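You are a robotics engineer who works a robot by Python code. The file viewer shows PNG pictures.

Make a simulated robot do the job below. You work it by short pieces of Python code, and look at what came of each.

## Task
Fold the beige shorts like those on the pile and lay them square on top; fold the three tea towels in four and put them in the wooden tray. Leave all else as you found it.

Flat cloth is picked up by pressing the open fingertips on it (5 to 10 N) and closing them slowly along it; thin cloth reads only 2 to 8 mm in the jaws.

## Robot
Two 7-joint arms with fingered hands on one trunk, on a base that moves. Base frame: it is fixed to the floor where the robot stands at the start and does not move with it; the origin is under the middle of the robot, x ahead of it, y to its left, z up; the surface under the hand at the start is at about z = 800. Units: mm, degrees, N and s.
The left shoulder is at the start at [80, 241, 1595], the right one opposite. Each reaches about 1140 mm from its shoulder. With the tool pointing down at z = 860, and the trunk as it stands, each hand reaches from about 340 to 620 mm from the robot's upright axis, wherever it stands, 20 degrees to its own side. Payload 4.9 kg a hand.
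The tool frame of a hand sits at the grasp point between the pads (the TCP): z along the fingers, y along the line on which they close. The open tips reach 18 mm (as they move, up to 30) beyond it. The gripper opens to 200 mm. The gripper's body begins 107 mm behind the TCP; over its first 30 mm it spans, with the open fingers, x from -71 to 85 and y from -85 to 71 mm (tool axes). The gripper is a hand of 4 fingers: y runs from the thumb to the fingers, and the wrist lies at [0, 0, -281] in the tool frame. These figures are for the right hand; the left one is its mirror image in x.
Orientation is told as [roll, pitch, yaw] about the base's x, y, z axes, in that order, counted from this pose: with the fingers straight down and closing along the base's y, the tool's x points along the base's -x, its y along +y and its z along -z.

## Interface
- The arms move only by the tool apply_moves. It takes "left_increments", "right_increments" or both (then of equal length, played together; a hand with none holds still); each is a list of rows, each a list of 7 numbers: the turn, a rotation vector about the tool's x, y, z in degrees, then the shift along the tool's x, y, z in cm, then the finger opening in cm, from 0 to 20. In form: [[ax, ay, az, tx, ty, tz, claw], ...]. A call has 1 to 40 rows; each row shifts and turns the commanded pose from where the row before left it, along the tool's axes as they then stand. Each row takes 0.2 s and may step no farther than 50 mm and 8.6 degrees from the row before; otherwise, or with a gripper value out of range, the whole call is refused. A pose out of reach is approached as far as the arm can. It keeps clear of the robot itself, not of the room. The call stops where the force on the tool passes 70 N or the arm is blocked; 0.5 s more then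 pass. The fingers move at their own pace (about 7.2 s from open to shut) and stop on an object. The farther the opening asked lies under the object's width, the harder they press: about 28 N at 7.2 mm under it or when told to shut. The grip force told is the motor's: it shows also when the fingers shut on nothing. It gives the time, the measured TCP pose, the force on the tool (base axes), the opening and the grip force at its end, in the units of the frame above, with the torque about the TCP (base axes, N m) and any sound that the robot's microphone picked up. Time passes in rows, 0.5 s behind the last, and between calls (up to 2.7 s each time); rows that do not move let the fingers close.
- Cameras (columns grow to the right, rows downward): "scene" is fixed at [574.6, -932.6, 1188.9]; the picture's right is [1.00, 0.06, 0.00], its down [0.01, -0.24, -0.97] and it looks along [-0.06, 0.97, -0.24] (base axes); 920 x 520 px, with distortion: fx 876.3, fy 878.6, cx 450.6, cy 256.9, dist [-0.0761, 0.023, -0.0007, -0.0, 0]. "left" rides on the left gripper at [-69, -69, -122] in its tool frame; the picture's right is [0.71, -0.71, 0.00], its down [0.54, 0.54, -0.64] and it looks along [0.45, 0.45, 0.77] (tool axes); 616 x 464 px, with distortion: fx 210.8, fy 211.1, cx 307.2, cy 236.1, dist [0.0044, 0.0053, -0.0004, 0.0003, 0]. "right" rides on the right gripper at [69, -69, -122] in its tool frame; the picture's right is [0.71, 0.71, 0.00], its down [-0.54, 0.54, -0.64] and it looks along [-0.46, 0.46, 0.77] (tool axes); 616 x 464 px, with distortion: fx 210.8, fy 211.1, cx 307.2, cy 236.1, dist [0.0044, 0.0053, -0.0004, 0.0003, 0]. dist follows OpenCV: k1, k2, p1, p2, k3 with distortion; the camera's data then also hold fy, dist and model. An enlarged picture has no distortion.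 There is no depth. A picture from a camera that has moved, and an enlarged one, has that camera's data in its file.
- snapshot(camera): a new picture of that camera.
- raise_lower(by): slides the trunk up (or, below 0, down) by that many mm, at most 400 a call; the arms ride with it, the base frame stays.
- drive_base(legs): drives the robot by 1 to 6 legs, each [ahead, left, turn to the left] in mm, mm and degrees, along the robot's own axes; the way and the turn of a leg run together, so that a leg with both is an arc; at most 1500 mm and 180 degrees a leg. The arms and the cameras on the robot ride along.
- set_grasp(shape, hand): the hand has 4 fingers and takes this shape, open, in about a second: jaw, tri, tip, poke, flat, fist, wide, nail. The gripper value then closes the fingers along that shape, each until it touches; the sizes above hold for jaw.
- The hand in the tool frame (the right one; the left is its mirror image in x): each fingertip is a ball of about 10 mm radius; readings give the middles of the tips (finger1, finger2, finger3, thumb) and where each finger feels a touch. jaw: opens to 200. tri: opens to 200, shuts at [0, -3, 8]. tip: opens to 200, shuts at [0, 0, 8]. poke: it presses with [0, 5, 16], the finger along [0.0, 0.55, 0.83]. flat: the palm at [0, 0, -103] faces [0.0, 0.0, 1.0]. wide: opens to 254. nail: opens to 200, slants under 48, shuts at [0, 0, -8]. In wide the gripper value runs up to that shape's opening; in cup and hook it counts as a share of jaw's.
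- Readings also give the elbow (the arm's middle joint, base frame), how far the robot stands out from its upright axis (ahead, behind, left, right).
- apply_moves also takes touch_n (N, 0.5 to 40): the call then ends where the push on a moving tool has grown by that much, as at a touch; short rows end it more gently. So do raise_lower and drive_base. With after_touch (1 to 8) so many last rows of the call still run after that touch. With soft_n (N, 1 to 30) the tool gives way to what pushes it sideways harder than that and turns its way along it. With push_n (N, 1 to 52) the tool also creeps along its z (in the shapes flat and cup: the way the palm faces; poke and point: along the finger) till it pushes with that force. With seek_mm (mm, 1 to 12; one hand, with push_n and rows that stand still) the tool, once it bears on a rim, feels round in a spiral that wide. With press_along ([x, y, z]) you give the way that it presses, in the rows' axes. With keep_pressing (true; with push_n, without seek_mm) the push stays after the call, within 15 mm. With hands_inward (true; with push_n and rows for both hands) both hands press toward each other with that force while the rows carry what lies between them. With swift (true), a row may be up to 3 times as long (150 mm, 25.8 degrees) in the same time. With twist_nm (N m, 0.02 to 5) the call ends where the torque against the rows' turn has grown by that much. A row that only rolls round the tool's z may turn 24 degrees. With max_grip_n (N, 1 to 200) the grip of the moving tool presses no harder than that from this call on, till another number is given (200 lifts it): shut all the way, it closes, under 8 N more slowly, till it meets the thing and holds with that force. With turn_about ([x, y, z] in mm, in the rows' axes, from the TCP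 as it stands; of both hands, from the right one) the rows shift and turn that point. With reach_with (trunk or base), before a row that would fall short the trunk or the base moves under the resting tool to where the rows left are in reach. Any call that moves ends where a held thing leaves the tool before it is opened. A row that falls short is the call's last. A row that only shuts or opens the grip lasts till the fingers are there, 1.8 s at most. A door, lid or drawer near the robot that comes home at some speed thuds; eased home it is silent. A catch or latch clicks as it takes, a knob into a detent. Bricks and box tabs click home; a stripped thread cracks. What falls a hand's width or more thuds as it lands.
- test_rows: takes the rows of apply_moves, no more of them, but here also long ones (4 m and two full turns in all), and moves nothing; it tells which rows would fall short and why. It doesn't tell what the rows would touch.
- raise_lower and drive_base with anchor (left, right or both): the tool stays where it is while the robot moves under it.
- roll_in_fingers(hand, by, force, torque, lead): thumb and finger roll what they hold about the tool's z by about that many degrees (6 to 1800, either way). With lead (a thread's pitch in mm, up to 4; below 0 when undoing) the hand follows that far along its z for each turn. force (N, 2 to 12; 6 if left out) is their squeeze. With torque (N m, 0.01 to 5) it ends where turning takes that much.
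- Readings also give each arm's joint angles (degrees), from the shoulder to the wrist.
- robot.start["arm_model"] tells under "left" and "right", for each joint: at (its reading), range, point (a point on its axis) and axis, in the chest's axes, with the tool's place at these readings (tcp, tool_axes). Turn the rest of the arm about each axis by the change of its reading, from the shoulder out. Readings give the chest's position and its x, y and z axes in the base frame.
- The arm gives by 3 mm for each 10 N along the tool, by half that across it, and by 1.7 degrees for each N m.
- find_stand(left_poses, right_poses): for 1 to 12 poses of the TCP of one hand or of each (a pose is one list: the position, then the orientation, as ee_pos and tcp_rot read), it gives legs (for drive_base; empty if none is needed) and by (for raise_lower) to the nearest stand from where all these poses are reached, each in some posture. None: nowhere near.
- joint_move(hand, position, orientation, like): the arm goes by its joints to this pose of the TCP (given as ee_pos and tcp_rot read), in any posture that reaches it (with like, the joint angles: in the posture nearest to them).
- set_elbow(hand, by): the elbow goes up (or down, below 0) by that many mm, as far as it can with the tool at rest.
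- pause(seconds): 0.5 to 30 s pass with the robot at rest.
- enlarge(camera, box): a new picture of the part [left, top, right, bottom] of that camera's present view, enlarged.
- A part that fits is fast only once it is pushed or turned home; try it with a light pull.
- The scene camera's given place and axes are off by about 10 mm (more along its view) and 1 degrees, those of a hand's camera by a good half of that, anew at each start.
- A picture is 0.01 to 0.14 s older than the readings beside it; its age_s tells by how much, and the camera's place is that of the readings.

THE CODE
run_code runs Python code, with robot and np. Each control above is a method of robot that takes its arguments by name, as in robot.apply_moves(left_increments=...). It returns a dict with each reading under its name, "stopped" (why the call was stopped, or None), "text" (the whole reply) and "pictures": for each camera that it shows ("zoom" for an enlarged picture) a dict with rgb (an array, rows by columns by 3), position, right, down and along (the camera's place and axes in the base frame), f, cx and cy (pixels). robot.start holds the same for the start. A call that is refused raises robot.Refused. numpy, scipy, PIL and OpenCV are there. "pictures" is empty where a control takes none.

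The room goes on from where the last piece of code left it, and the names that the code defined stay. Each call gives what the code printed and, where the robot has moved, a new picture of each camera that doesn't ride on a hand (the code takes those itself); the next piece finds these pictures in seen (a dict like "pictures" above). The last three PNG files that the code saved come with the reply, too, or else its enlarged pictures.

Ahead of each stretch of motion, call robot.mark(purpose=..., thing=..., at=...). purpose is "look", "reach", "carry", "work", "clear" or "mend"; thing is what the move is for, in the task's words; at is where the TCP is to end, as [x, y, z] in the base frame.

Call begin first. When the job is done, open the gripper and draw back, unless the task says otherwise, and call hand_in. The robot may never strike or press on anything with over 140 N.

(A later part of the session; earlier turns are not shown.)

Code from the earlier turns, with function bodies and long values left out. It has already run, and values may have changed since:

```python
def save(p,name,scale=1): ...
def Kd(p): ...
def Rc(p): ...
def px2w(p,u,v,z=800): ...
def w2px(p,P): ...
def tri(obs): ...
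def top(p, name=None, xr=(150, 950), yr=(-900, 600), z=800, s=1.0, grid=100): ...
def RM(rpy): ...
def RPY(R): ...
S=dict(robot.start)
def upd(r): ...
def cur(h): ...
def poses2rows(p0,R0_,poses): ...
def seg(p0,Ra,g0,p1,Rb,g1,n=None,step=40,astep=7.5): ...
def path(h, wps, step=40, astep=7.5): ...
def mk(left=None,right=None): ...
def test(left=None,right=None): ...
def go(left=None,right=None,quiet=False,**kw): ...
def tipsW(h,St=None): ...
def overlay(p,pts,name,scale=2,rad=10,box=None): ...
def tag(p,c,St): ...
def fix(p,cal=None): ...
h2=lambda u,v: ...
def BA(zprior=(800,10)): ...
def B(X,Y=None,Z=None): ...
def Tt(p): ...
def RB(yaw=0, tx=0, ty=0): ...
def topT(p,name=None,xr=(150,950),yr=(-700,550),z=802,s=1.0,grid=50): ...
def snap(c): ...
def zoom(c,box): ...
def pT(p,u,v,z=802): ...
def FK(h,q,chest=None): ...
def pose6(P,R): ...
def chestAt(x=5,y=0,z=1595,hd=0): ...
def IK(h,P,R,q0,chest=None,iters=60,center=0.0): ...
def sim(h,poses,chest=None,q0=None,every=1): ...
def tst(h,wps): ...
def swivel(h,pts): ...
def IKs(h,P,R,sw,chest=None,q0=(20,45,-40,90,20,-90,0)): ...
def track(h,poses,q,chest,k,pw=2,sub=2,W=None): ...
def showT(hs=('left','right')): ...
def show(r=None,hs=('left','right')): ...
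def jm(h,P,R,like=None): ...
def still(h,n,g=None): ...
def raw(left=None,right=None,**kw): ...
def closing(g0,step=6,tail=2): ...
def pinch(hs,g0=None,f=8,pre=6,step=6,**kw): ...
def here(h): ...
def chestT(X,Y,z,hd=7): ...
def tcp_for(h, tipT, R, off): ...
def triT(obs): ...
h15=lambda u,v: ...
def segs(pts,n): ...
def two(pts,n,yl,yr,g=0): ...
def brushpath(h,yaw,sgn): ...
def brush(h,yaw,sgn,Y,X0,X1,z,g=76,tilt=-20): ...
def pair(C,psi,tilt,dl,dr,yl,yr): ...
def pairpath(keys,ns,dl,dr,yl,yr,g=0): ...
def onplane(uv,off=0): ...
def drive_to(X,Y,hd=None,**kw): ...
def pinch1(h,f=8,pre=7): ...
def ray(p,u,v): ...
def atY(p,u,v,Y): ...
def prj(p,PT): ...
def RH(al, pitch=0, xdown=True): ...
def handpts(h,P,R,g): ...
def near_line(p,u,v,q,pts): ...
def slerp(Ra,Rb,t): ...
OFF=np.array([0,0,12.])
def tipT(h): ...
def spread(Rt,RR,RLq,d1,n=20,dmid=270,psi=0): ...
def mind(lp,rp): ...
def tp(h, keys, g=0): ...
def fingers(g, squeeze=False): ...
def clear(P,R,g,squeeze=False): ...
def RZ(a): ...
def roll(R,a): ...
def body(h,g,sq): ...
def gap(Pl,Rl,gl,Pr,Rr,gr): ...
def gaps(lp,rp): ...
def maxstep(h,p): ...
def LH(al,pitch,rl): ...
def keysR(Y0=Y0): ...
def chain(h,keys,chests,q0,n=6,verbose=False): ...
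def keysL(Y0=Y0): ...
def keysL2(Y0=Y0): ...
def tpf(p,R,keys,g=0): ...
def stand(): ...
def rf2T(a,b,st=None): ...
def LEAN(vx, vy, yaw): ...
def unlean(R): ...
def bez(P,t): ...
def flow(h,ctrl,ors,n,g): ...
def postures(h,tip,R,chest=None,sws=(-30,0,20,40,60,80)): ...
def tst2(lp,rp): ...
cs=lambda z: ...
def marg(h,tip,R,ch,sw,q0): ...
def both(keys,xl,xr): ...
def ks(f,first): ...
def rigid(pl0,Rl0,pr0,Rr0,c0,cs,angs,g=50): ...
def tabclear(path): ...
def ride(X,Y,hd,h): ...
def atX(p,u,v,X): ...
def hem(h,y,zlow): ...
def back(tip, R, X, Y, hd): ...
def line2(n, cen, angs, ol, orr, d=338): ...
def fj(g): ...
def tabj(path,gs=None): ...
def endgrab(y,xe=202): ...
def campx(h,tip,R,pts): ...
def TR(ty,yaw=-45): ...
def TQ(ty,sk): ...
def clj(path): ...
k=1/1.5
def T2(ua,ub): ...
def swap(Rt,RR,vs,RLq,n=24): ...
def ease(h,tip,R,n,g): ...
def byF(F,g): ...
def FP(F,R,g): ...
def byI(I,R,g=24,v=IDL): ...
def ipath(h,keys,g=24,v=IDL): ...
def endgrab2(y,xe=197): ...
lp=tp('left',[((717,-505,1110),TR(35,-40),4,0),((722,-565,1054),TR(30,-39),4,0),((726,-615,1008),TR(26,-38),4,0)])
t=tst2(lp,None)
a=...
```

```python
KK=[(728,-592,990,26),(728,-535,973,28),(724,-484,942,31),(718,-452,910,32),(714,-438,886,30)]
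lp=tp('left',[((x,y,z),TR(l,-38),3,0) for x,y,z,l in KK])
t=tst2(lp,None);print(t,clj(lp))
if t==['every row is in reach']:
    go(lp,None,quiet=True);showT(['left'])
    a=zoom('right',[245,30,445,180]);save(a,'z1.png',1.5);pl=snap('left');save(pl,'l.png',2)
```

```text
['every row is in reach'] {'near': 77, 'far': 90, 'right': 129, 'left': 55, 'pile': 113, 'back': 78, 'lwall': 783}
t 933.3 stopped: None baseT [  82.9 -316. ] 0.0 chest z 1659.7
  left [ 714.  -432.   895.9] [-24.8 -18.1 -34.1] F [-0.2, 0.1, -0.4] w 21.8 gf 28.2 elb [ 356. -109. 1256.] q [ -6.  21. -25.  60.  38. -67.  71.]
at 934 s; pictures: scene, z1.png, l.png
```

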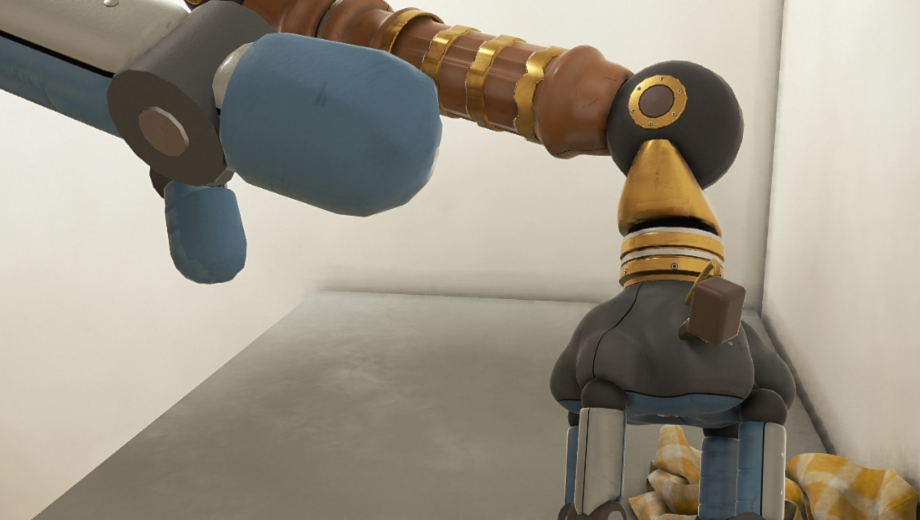

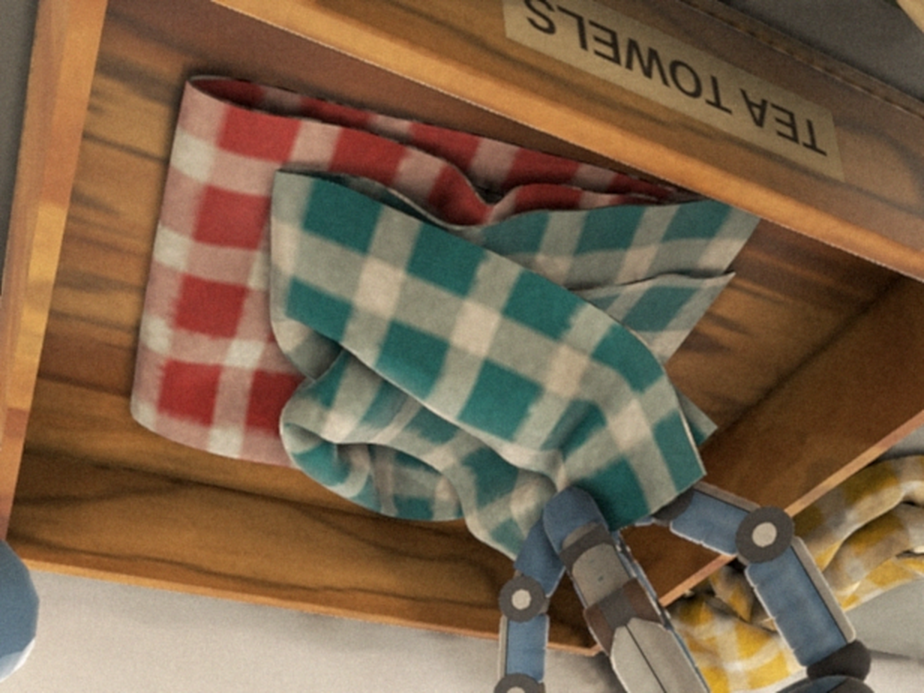

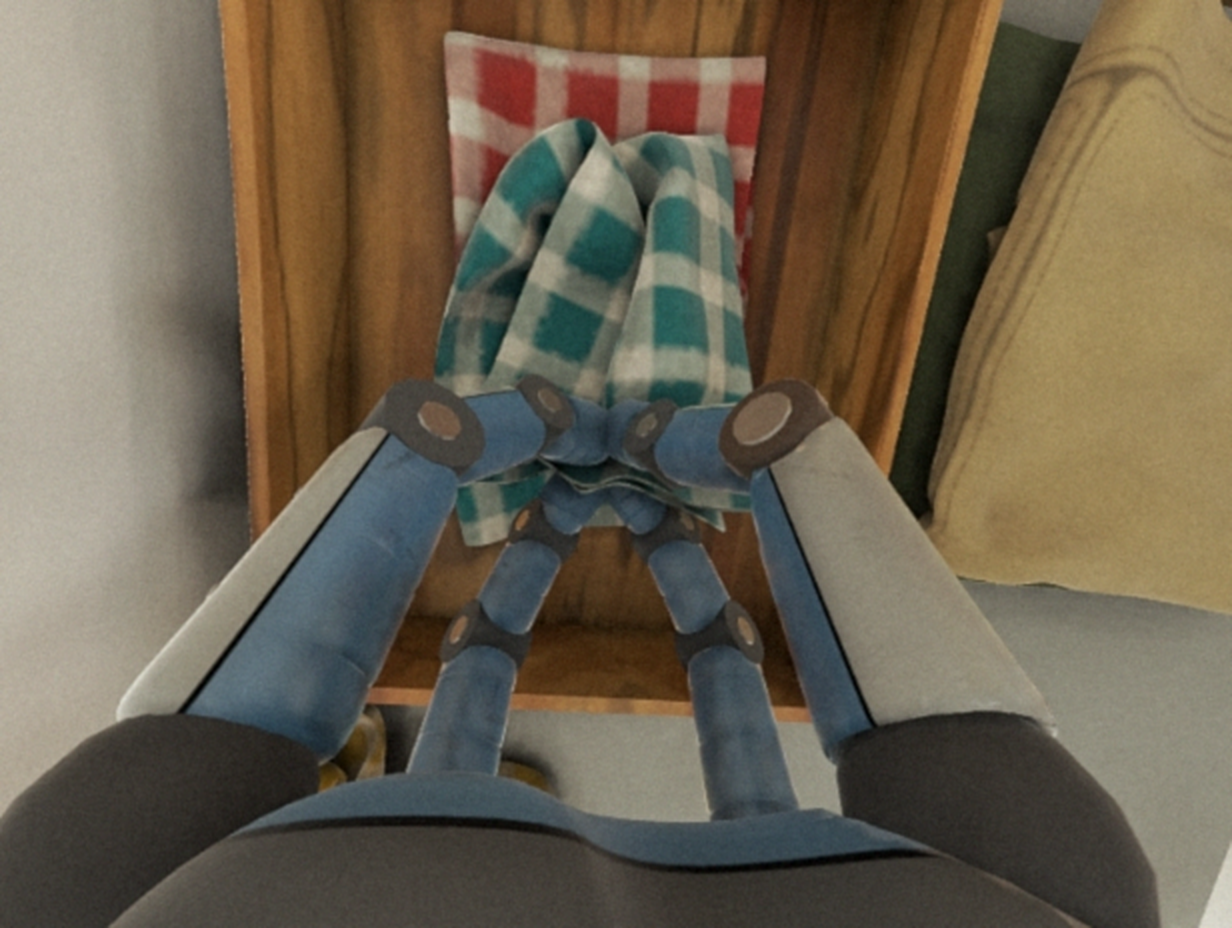

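```python
showT()
print({k_:v for k_,v in S.items() if 'stand' in k_ or 'out' in k_})
q0=S['left_joint angles']
for chz in (1660,1580,1520):
  for hd in (0,-12):
    ch=chestT(83,-316,chz,hd)
    out=[]
    for tip,l in [((720,-520,1100),-20),((724,-600,1010),-15),((724,-600,1010),0),((726,-535,973),0),((710,-410,852),28)]:
        R=TR(l,-38);q,e,ea,pts=IK('left',B(tip)-R@OFF,R,q0,ch,iters=200);out.append((round(e),round(ea),int(q[3]),int(q[5])))
    print(chz,hd,out)
```

```text
t 933.3 stopped: None baseT [  82.9 -316. ] 0.0 chest z 1659.7
  left [ 714.  -432.   895.9] [-24.8 -18.1 -34.1] F [-0.2, 0.1, -0.4] w 21.8 gf 28.2 elb [ 356. -109. 1256.] q [ -6.  21. -25.  60.  38. -67.  71.]
  right [ 542.5 -654.7 1108.6] [ 32.6 -24.1 -31.8] F [-2.9, 0.6, 1.3] w 90.0 gf 0.1 elb [  71. -959. 1487.] q [ 107.   71. -138.  131.   24.  -34.  -13.]
{'stands out': [700.0, 300.0, 320.0, 740.0], "right joints allow a turn about the tool's z of": [180.0, -200.0], "left joints allow a turn about the tool's z of": [260.0, -100.0], 'left hand out of reach, approached as far as the arm can': 'row 1 (row 1: the arm is stretched; short by 0.0 mm and 0.0 degrees)'}
1660 0 [(0, 0, 41, -104), (22, 4, 11, -78), (0, 0, 30, -79), (0, 0, 42, -81), (0, 0, 53, -64)]
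1660 -12 [(0, 0, 59, -111), (0, 0, 20, -86), (0, 0, 52, -89), (0, 0, 59, -89), (0, 0, 65, -69)]
1580 0 [(0, 0, 51, -111), (8, 1, 12, -87), (0, 0, 47, -92), (0, 0, 56, -93), (0, 0, 70, -75)]
1580 -12 [(0, 0, 66, -112), (0, 0, 43, -102), (0, 0, 63, -100), (0, 0, 70, -100), (0, 0, 80, -79)]
1520 0 [(0, 0, 56, -111), (0, 0, 25, -97), (0, 0, 54, -99), (0, 0, 63, -101), (0, 0, 79, -83)]
1520 -12 [(0, 0, 70, -111), (0, 0, 51, -110), (0, 0, 69, -107), (0, 0, 76, -107), (0, 0, 88, -87)]
at 934 s; pictures: none, as the robot has not moved
```

```python
KK=[(722,-478,945,28,3),(726,-530,1000,18,4),(722,-530,1075,-5,5),(718,-490,1108,-24,5)]
lp=tp('left',[((x,y,z),TR(l,-38),n,0) for x,y,z,l,n in KK])
t=tst2(lp,None);print(t,min(gap(*p,*cur('right'),90) for p in lp))
if t==['every row is in reach']:
    robot.mark(purpose='mend',thing='green tea towel',at=list(map(float,B(718,-490,1108))))
    go(lp,None,quiet=True);showT(['left'])
    a=zoom('right',[245,30,505,320]);save(a,'z1.png',1.5);pl=snap('left');save(pl,'l.png',2)
```

```text
['every row is in reach'] 93
t 937.7 stopped: None baseT [  82.8 -316.1] 0.0 chest z 1659.6
  left [ 718.2 -496.8 1118.9] [ 19.6  14.6 -35.3] F [-0.4, -0.3, -0.7] w 21.6 gf 27.7 elb [ 472. -272. 1403.] q [ -29.   51.  -40.   48.   16. -111.  106.]
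at 938 s; pictures: scene, z1.png, l.png
```

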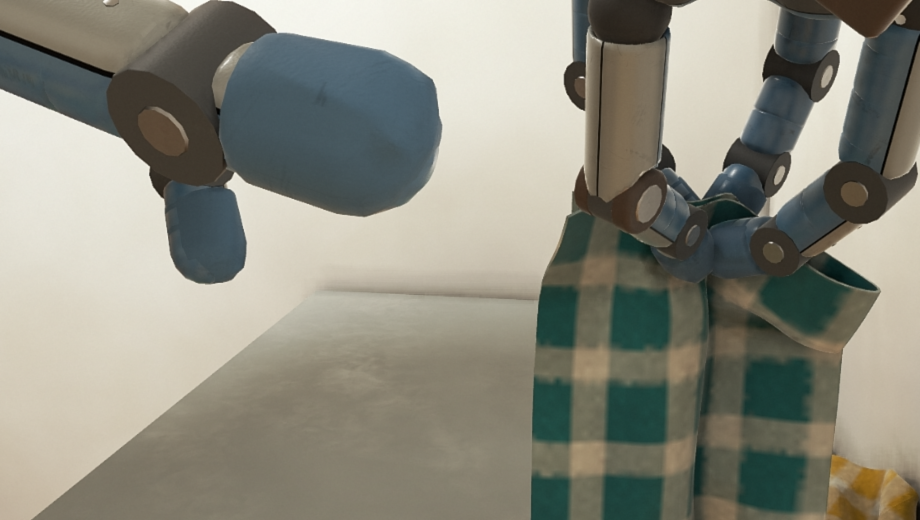

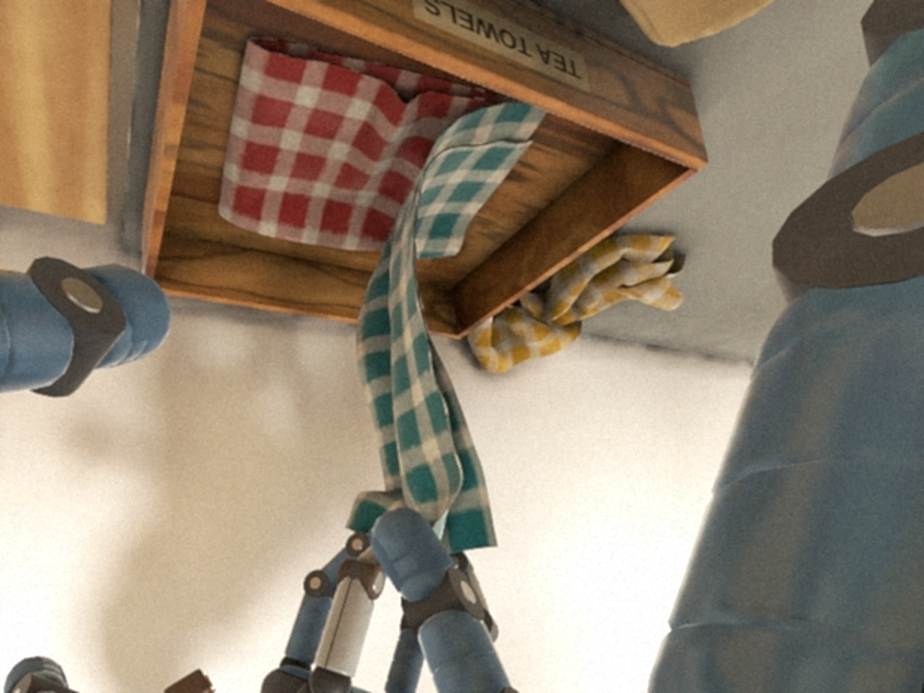

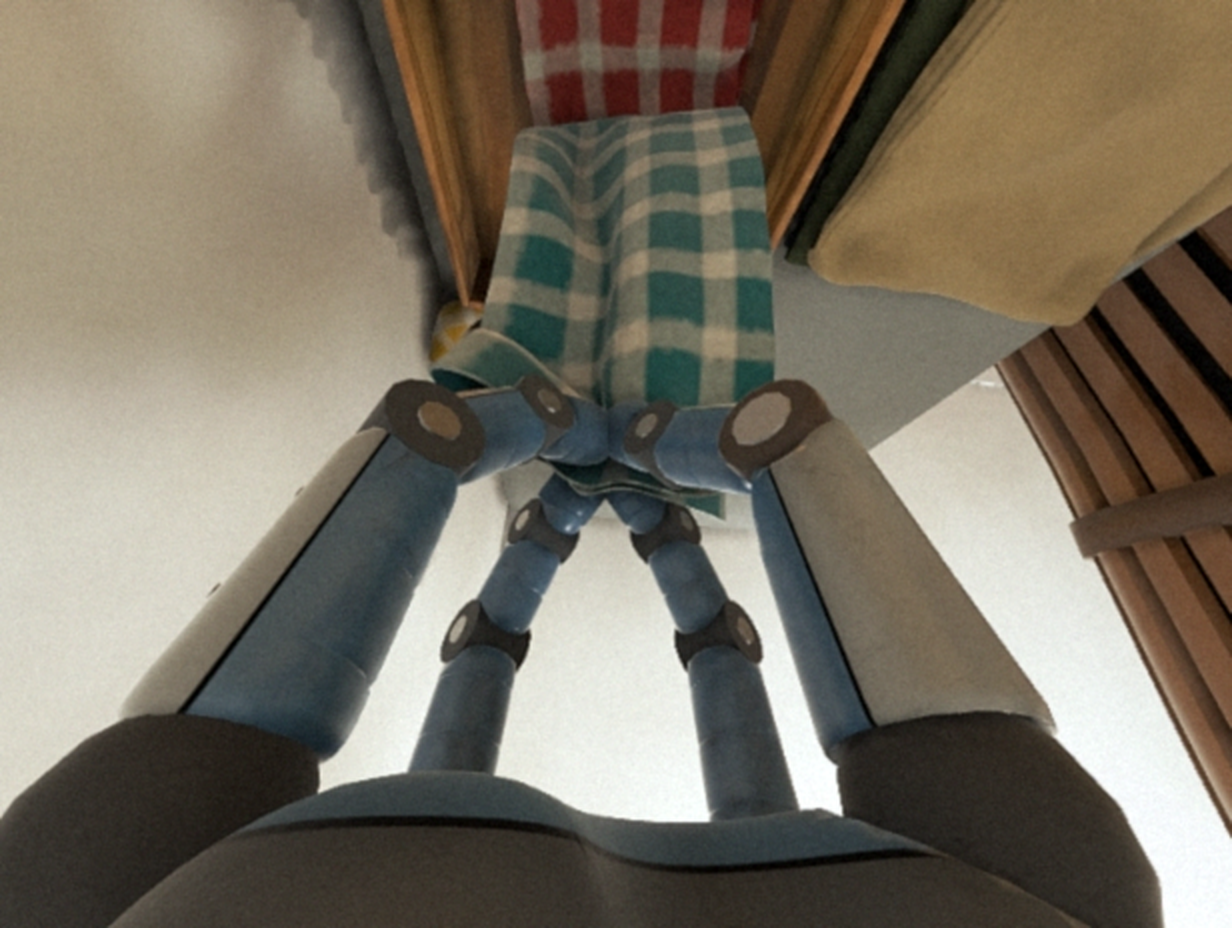

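```python
upd(robot.raise_lower(by=-100,anchor='both'));showT()
KK=[(720,-545,1060,-18,4),(722,-592,1012,-12,4)]
lp=tp('left',[((x,y,z),TR(l,-38),n,0) for x,y,z,l,n in KK])
t=tst2(lp,None);print(t,min(gap(*p,*cur('right'),90) for p in lp))
if t==['every row is in reach'] and not S['stopped']:
    robot.mark(purpose='work',thing='green tea towel',at=list(map(float,B(722,-592,1012))))
    go(lp,None,quiet=True);showT(['left'])
    a=zoom('right',[215,30,475,290]);save(a,'z1.png',1.5);pl=snap('left');save(pl,'l.png',2)
```

```text
t 941.5 stopped: None baseT [  82.9 -316. ] 0.0 chest z 1561.0
  left [ 718.6 -496.9 1120. ] [ 19.5  14.5 -35.3] F [-1.5, -0.9, -0.5] w 21.6 gf 27.4 elb [ 540. -231. 1377.] q [ -18.   64.  -68.   59.   47. -116.  120.]
  right [ 542.7 -654.8 1109.2] [ 32.6 -24.1 -31.8] F [-2.6, 1.4, -0.5] w 90.0 gf 0.0 elb [  74. -982. 1455.] q [ 106.   80. -130.  142.   32.  -39.  -10.]
['every row is in reach'] 62
t 944.3 stopped: None baseT [  82.8 -316.1] 0.0 chest z 1561.0
  left [ 721.5 -594.9 1023.2] [  9.7   7.5 -37.5] F [0.6, -0.2, 0.7] w 21.6 gf 28.1 elb [ 497. -306. 1374.] q [-30.  63. -62.  37.  46. -94. 114.]
at 945 s; pictures: scene, z1.png, l.png
```

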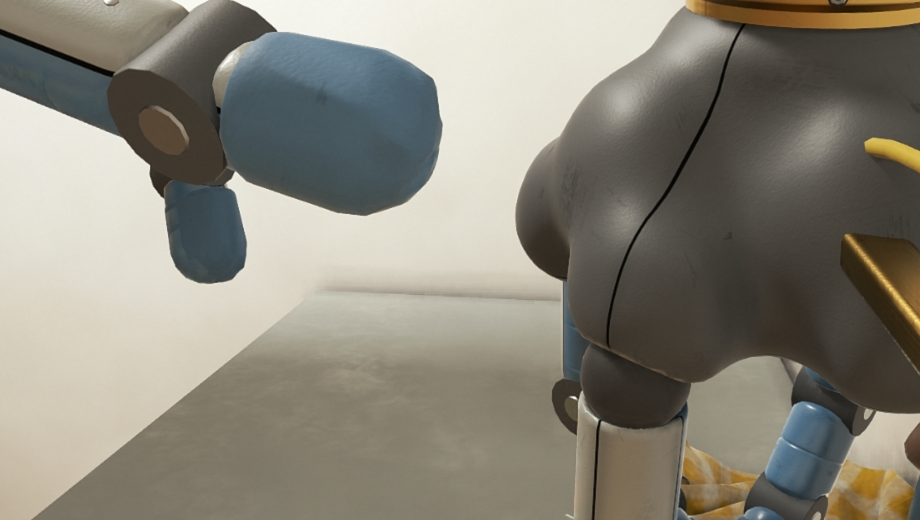

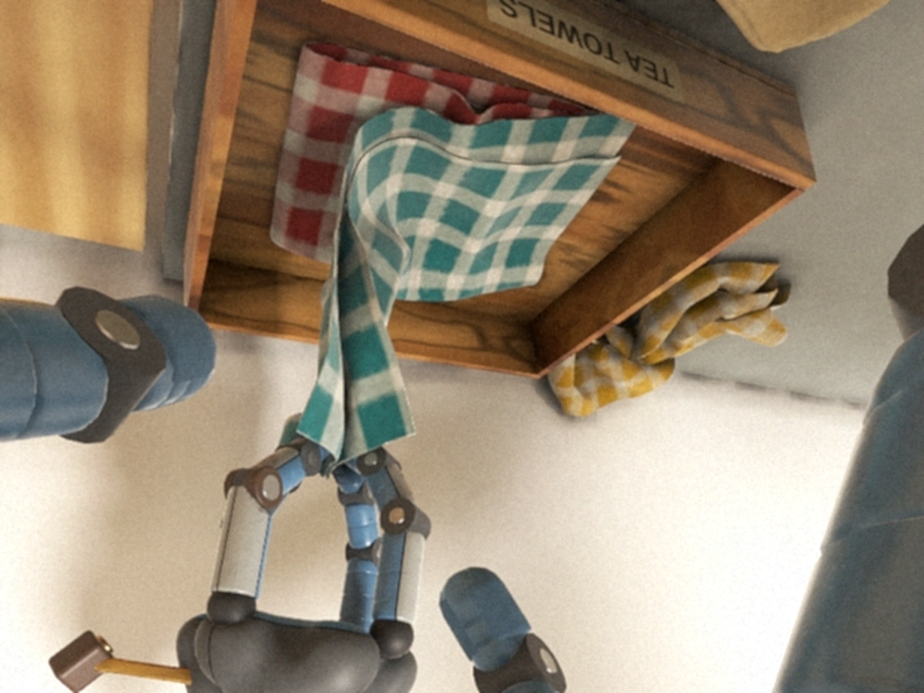

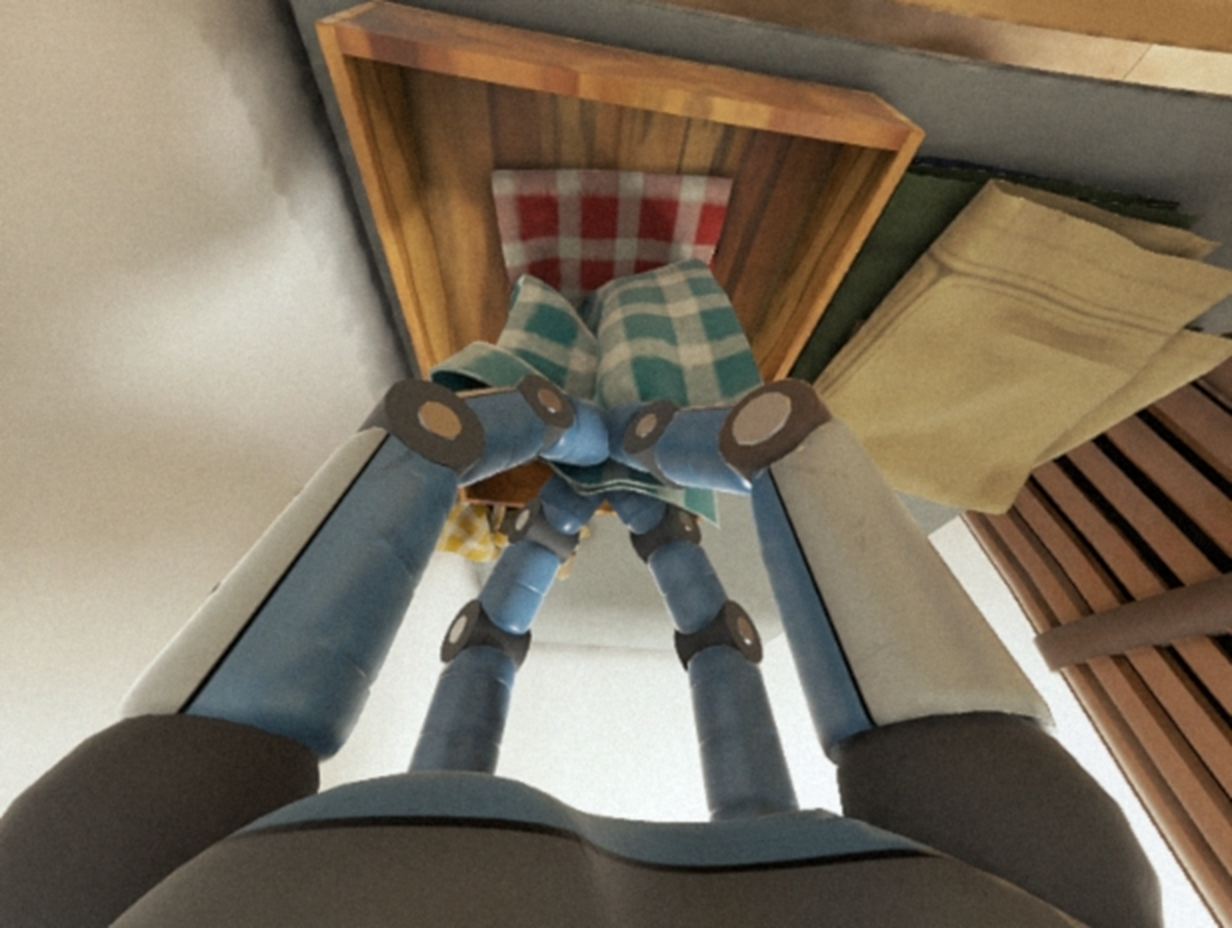

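```python
KK=[(722,-640,990,8,4),(722,-692,938,32,5),(720,-714,896,44,4)]
lp=tp('left',[((x,y,z),TR(l,-38),n,0) for x,y,z,l,n in KK])
t=tst2(lp,None);print(t,[gap(*p,*cur('right'),90) for p in lp],clj(lp))
if t==['every row is in reach'] and min(gap(*p,*cur('right'),90) for p in lp)>15:
    robot.mark(purpose='work',thing='green tea towel',at=list(map(float,B(720,-714,896))))
    go(lp,None,quiet=True);showT(['left'])
    a=zoom('right',[165,10,445,220]);save(a,'z1.png',1.5);pl=snap('left');save(pl,'l.png',2)
```

```text
['every row is in reach'] [61, 61, 62, 62, 64, 65, 68, 73, 78, 85, 92, 100, 110] {'near': 80, 'far': 82, 'right': 18, 'left': 248, 'pile': 116, 'back': 84, 'lwall': 999}
t 947.8 stopped: None baseT [  82.9 -316. ] 0.0 chest z 1559.6
  left [ 719.2 -705.4  904.3] [-37.4 -25.3 -29.2] F [-0.6, -2.0, -0.4] w 21.6 gf 27.7 elb [ 452. -219. 1250.] q [-21.  43. -47.  40.  69. -45.  82.]
at 948 s; pictures: scene, z1.png, l.png
```

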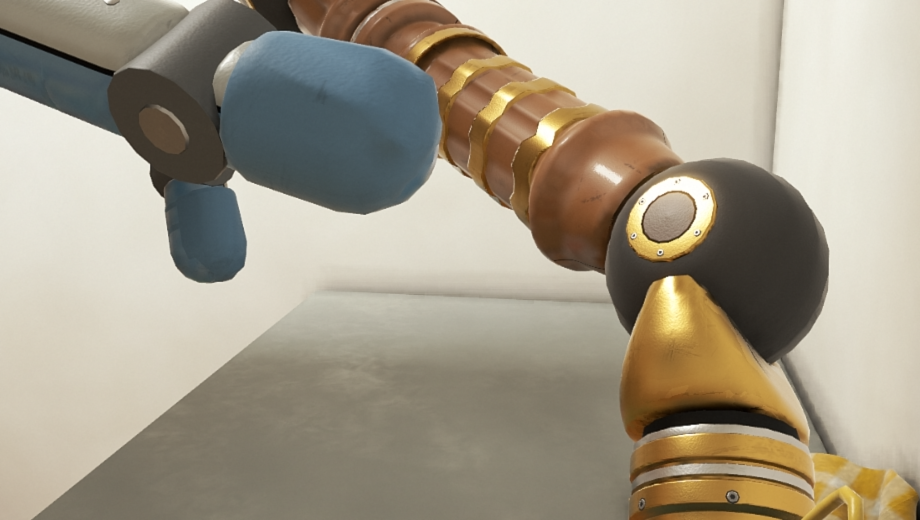

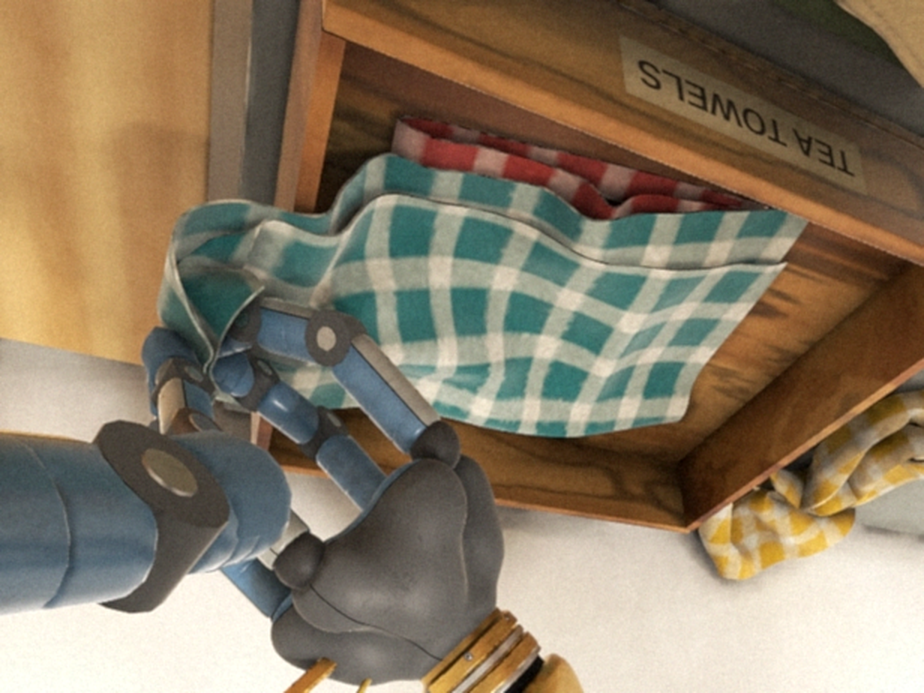

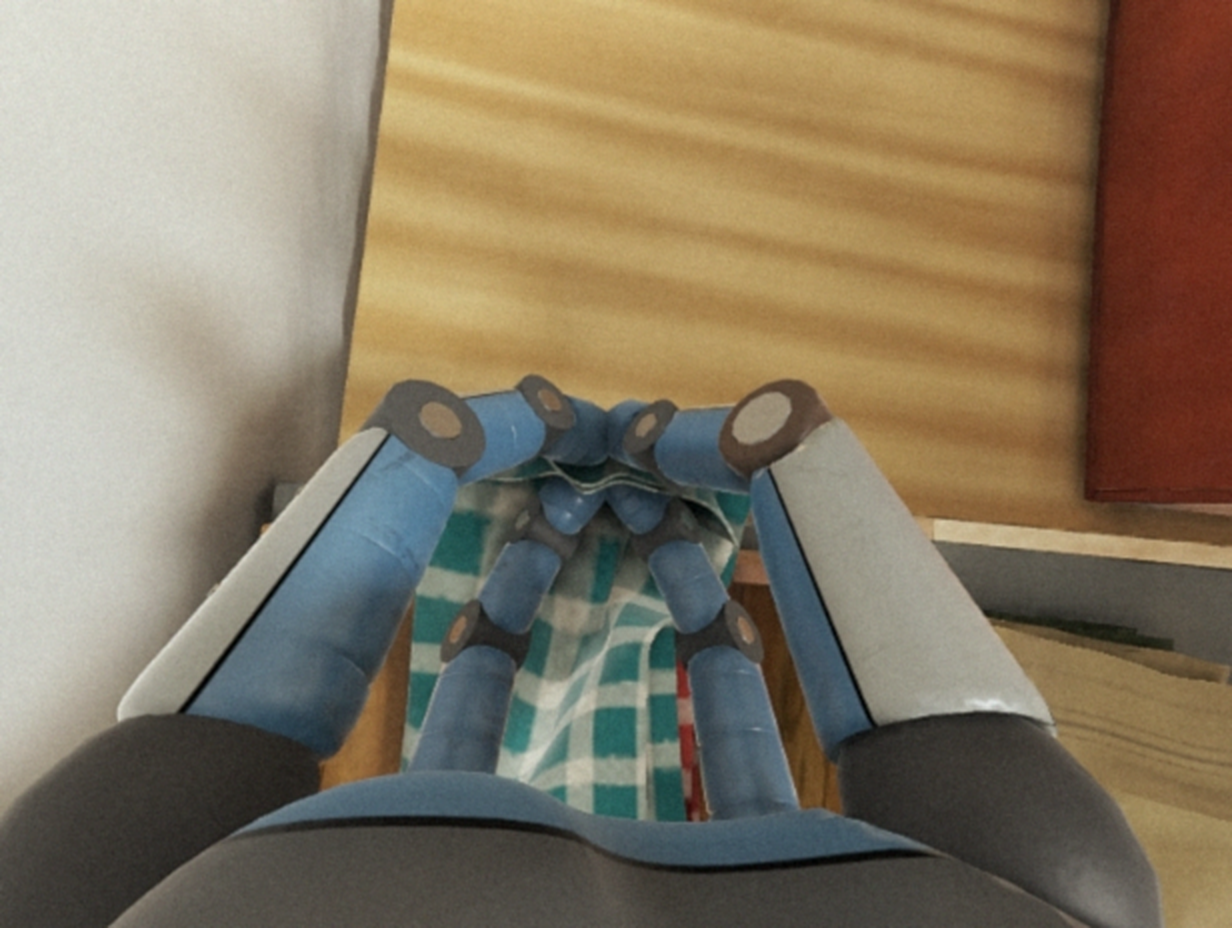

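```python
KK=[(721,-660,902,48,4),(722,-600,898,48,4),(720,-545,888,46,4)]
lp=tp('left',[((x,y,z),TR(l,-38),n,0) for x,y,z,l,n in KK])
t=tst2(lp,None);print(t,clj(lp))
if t==['every row is in reach']:
    go(lp,None,quiet=True);showT(['left'])
    a=zoom('right',[215,20,455,200]);save(a,'z1.png',1.5);pl=snap('left');save(pl,'l.png',2)
```

```text
['every row is in reach'] {'near': 75, 'far': 79, 'right': 15, 'left': 83, 'pile': 112, 'back': 84, 'lwall': 877}
t 951.5 stopped: None baseT [  82.8 -316.1] 0.0 chest z 1559.5
  left [ 721.1 -536.   896.5] [-39.4 -26.2 -28.5] F [-0.8, -2.5, -0.4] w 21.6 gf 28.3 elb [ 394.  -87. 1176.] q [  4.  28. -49.  65.  62. -58.  77.]
at 952 s; pictures: scene, z1.png, l.png
```

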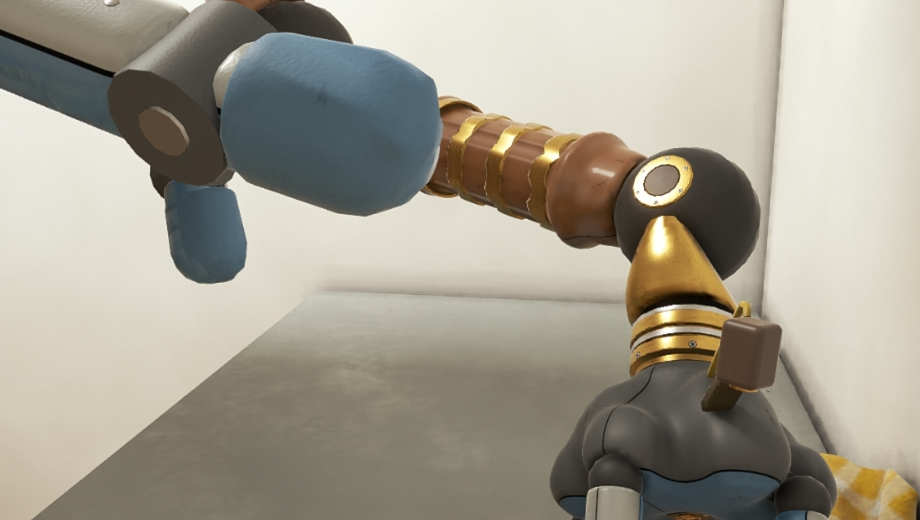

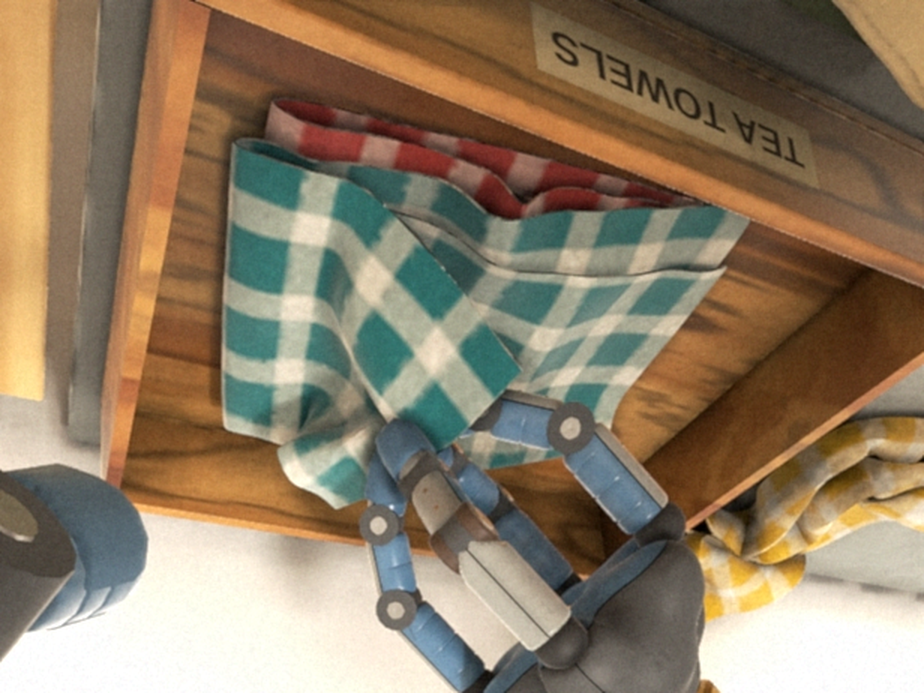

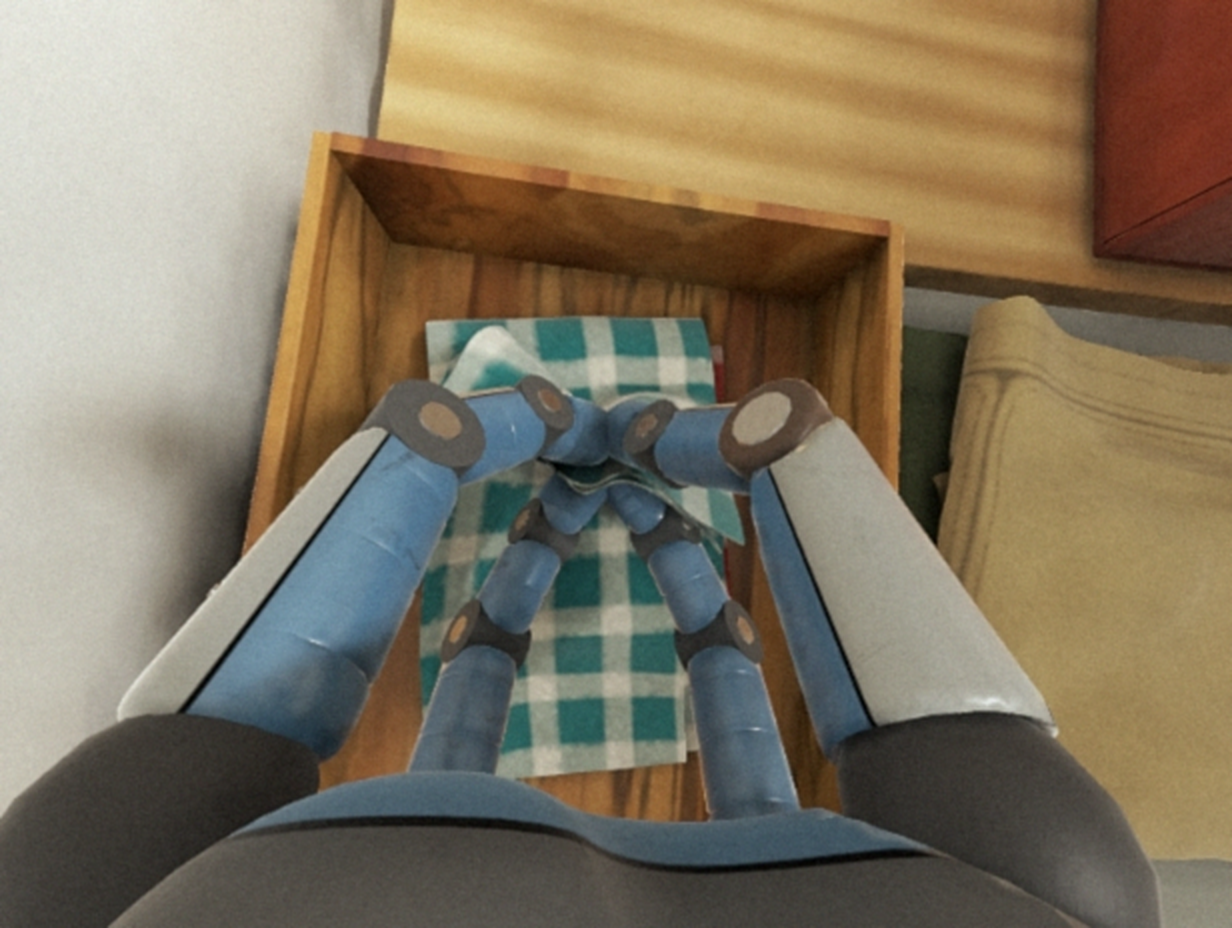

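```python
KK=[(716,-490,890,42,4),(712,-445,882,36,4)]
lp=tp('left',[((x,y,z),TR(l,-38),n,0) for x,y,z,l,n in KK])
t=tst2(lp,None);print(t,clj(lp))
if t==['every row is in reach']:
    go(lp,None,quiet=True);showT(['left'])
    a=zoom('right',[235,20,455,185]);save(a,'z1.png',1.5);pl=snap('left');save(pl,'l.png',2)
```

```text
['every row is in reach'] {'near': 70, 'far': 79, 'right': 115, 'left': 50, 'pile': 106, 'back': 86, 'lwall': 784}
t 953.7 stopped: None baseT [  82.8 -316.1] 0.0 chest z 1559.5
  left [ 711.9 -438.   892.3] [-29.7 -21.2 -32.4] F [0.7, -2.1, -1.9] w 21.6 gf 28.2 elb [ 361.  -48. 1158.] q [ 16.  23. -53.  76.  49. -71.  81.]
at 954 s; pictures: scene, z1.png, l.png
```

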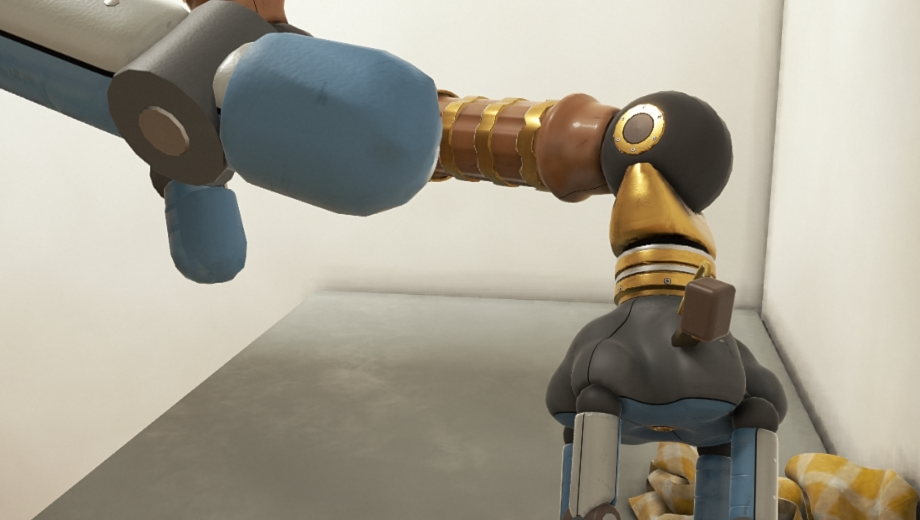

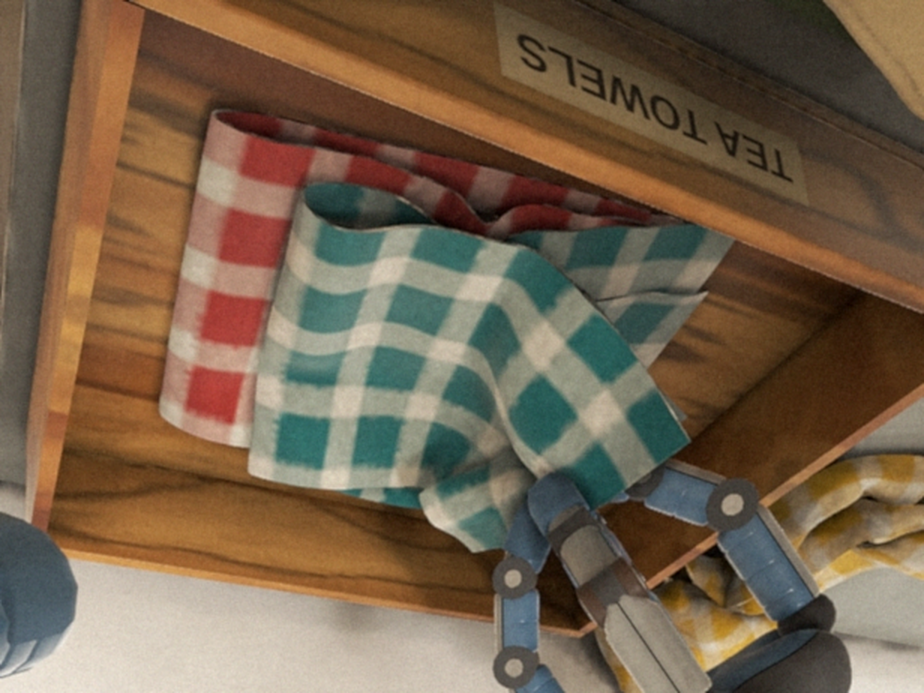

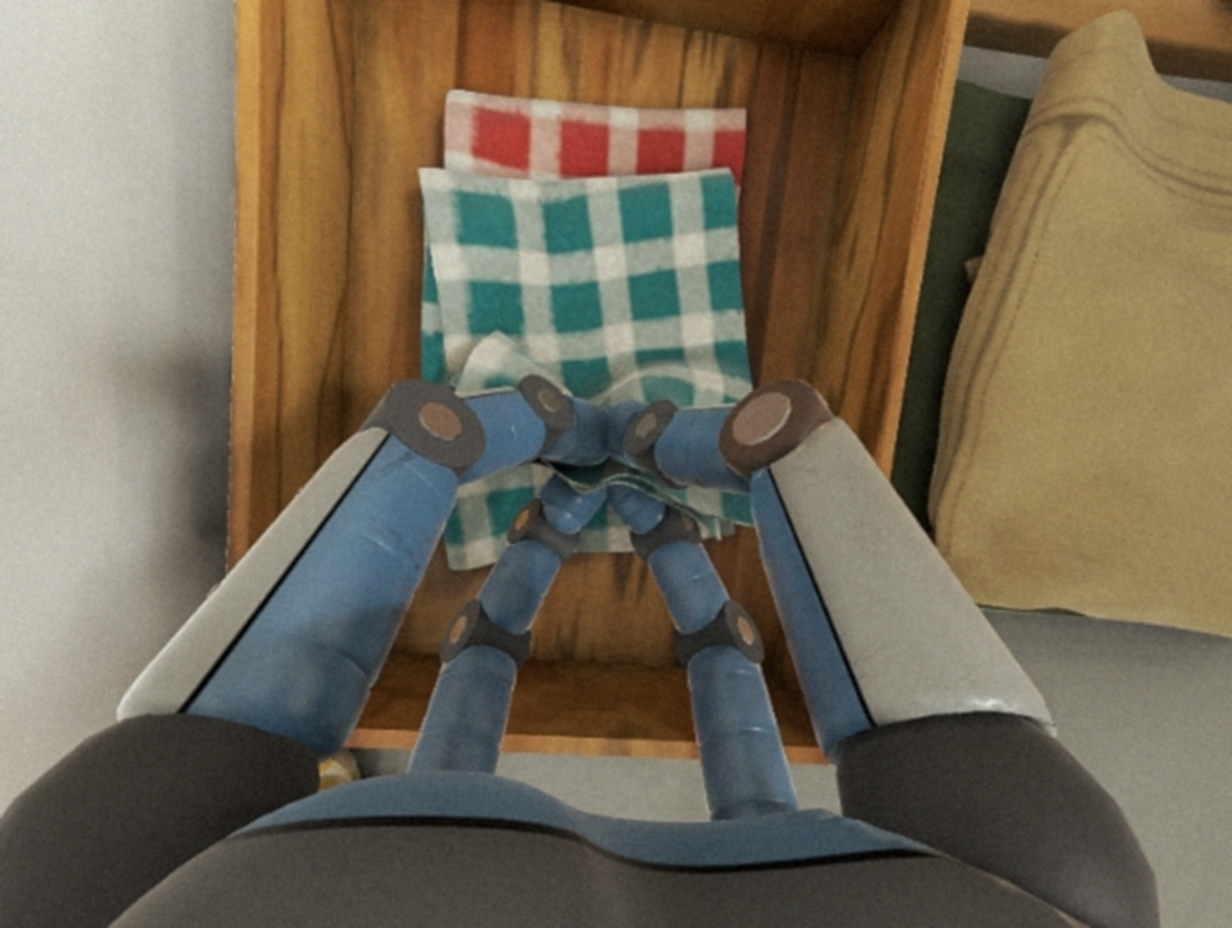

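```python
print([pT(pl,u/2,v/2,836).round() for u,v in [(420,170),(575,180),(732,170)]],[pT(pl,u/2,v/2,814).round() for u,v in [(450,570),(600,552),(735,540)]])
KK=[(711,-428,862,34,2),(710,-416,839,30,3)]
lp=tp('left',[((x,y,z),TR(l,-38),n,0) for x,y,z,l,n in KK])
t=tst2(lp,None);print(t,clj(lp),clj([(lp[-1][0],lp[-1][1],30)]))
if t==['every row is in reach']:
    go(lp,None,quiet=True);showT(['left'])
    a=zoom('right',[265,30,455,172]);save(a,'z1.png',1.5);pl=snap('left');save(pl,'l.png',2)
```

```text
[array([ 805., -559.,  836.]), array([ 735., -565.,  836.]), array([ 661., -580.,  836.])] [array([ 785., -367.,  814.]), array([ 704., -384.,  814.]), array([ 628., -397.,  814.])]
['every row is in reach'] {'near': 60, 'far': 72, 'right': 206, 'left': 13, 'pile': 94, 'back': 95, 'lwall': 761} {'near': 50, 'far': 72, 'right': 212, 'left': 7, 'pile': 85, 'back': 96, 'lwall': 761}
t 955.1 stopped: None baseT [  82.8 -316.1] 0.0 chest z 1559.5
  left [ 709.3 -409.7  848.7] [-24.3 -18.1 -34.3] F [-1.2, -2.4, -0.8] w 21.6 gf 28.3 elb [ 359.  -49. 1157.] q [ 16.  23. -54.  73.  44. -70.  80.]
at 955 s; pictures: scene, z1.png, l.png
```

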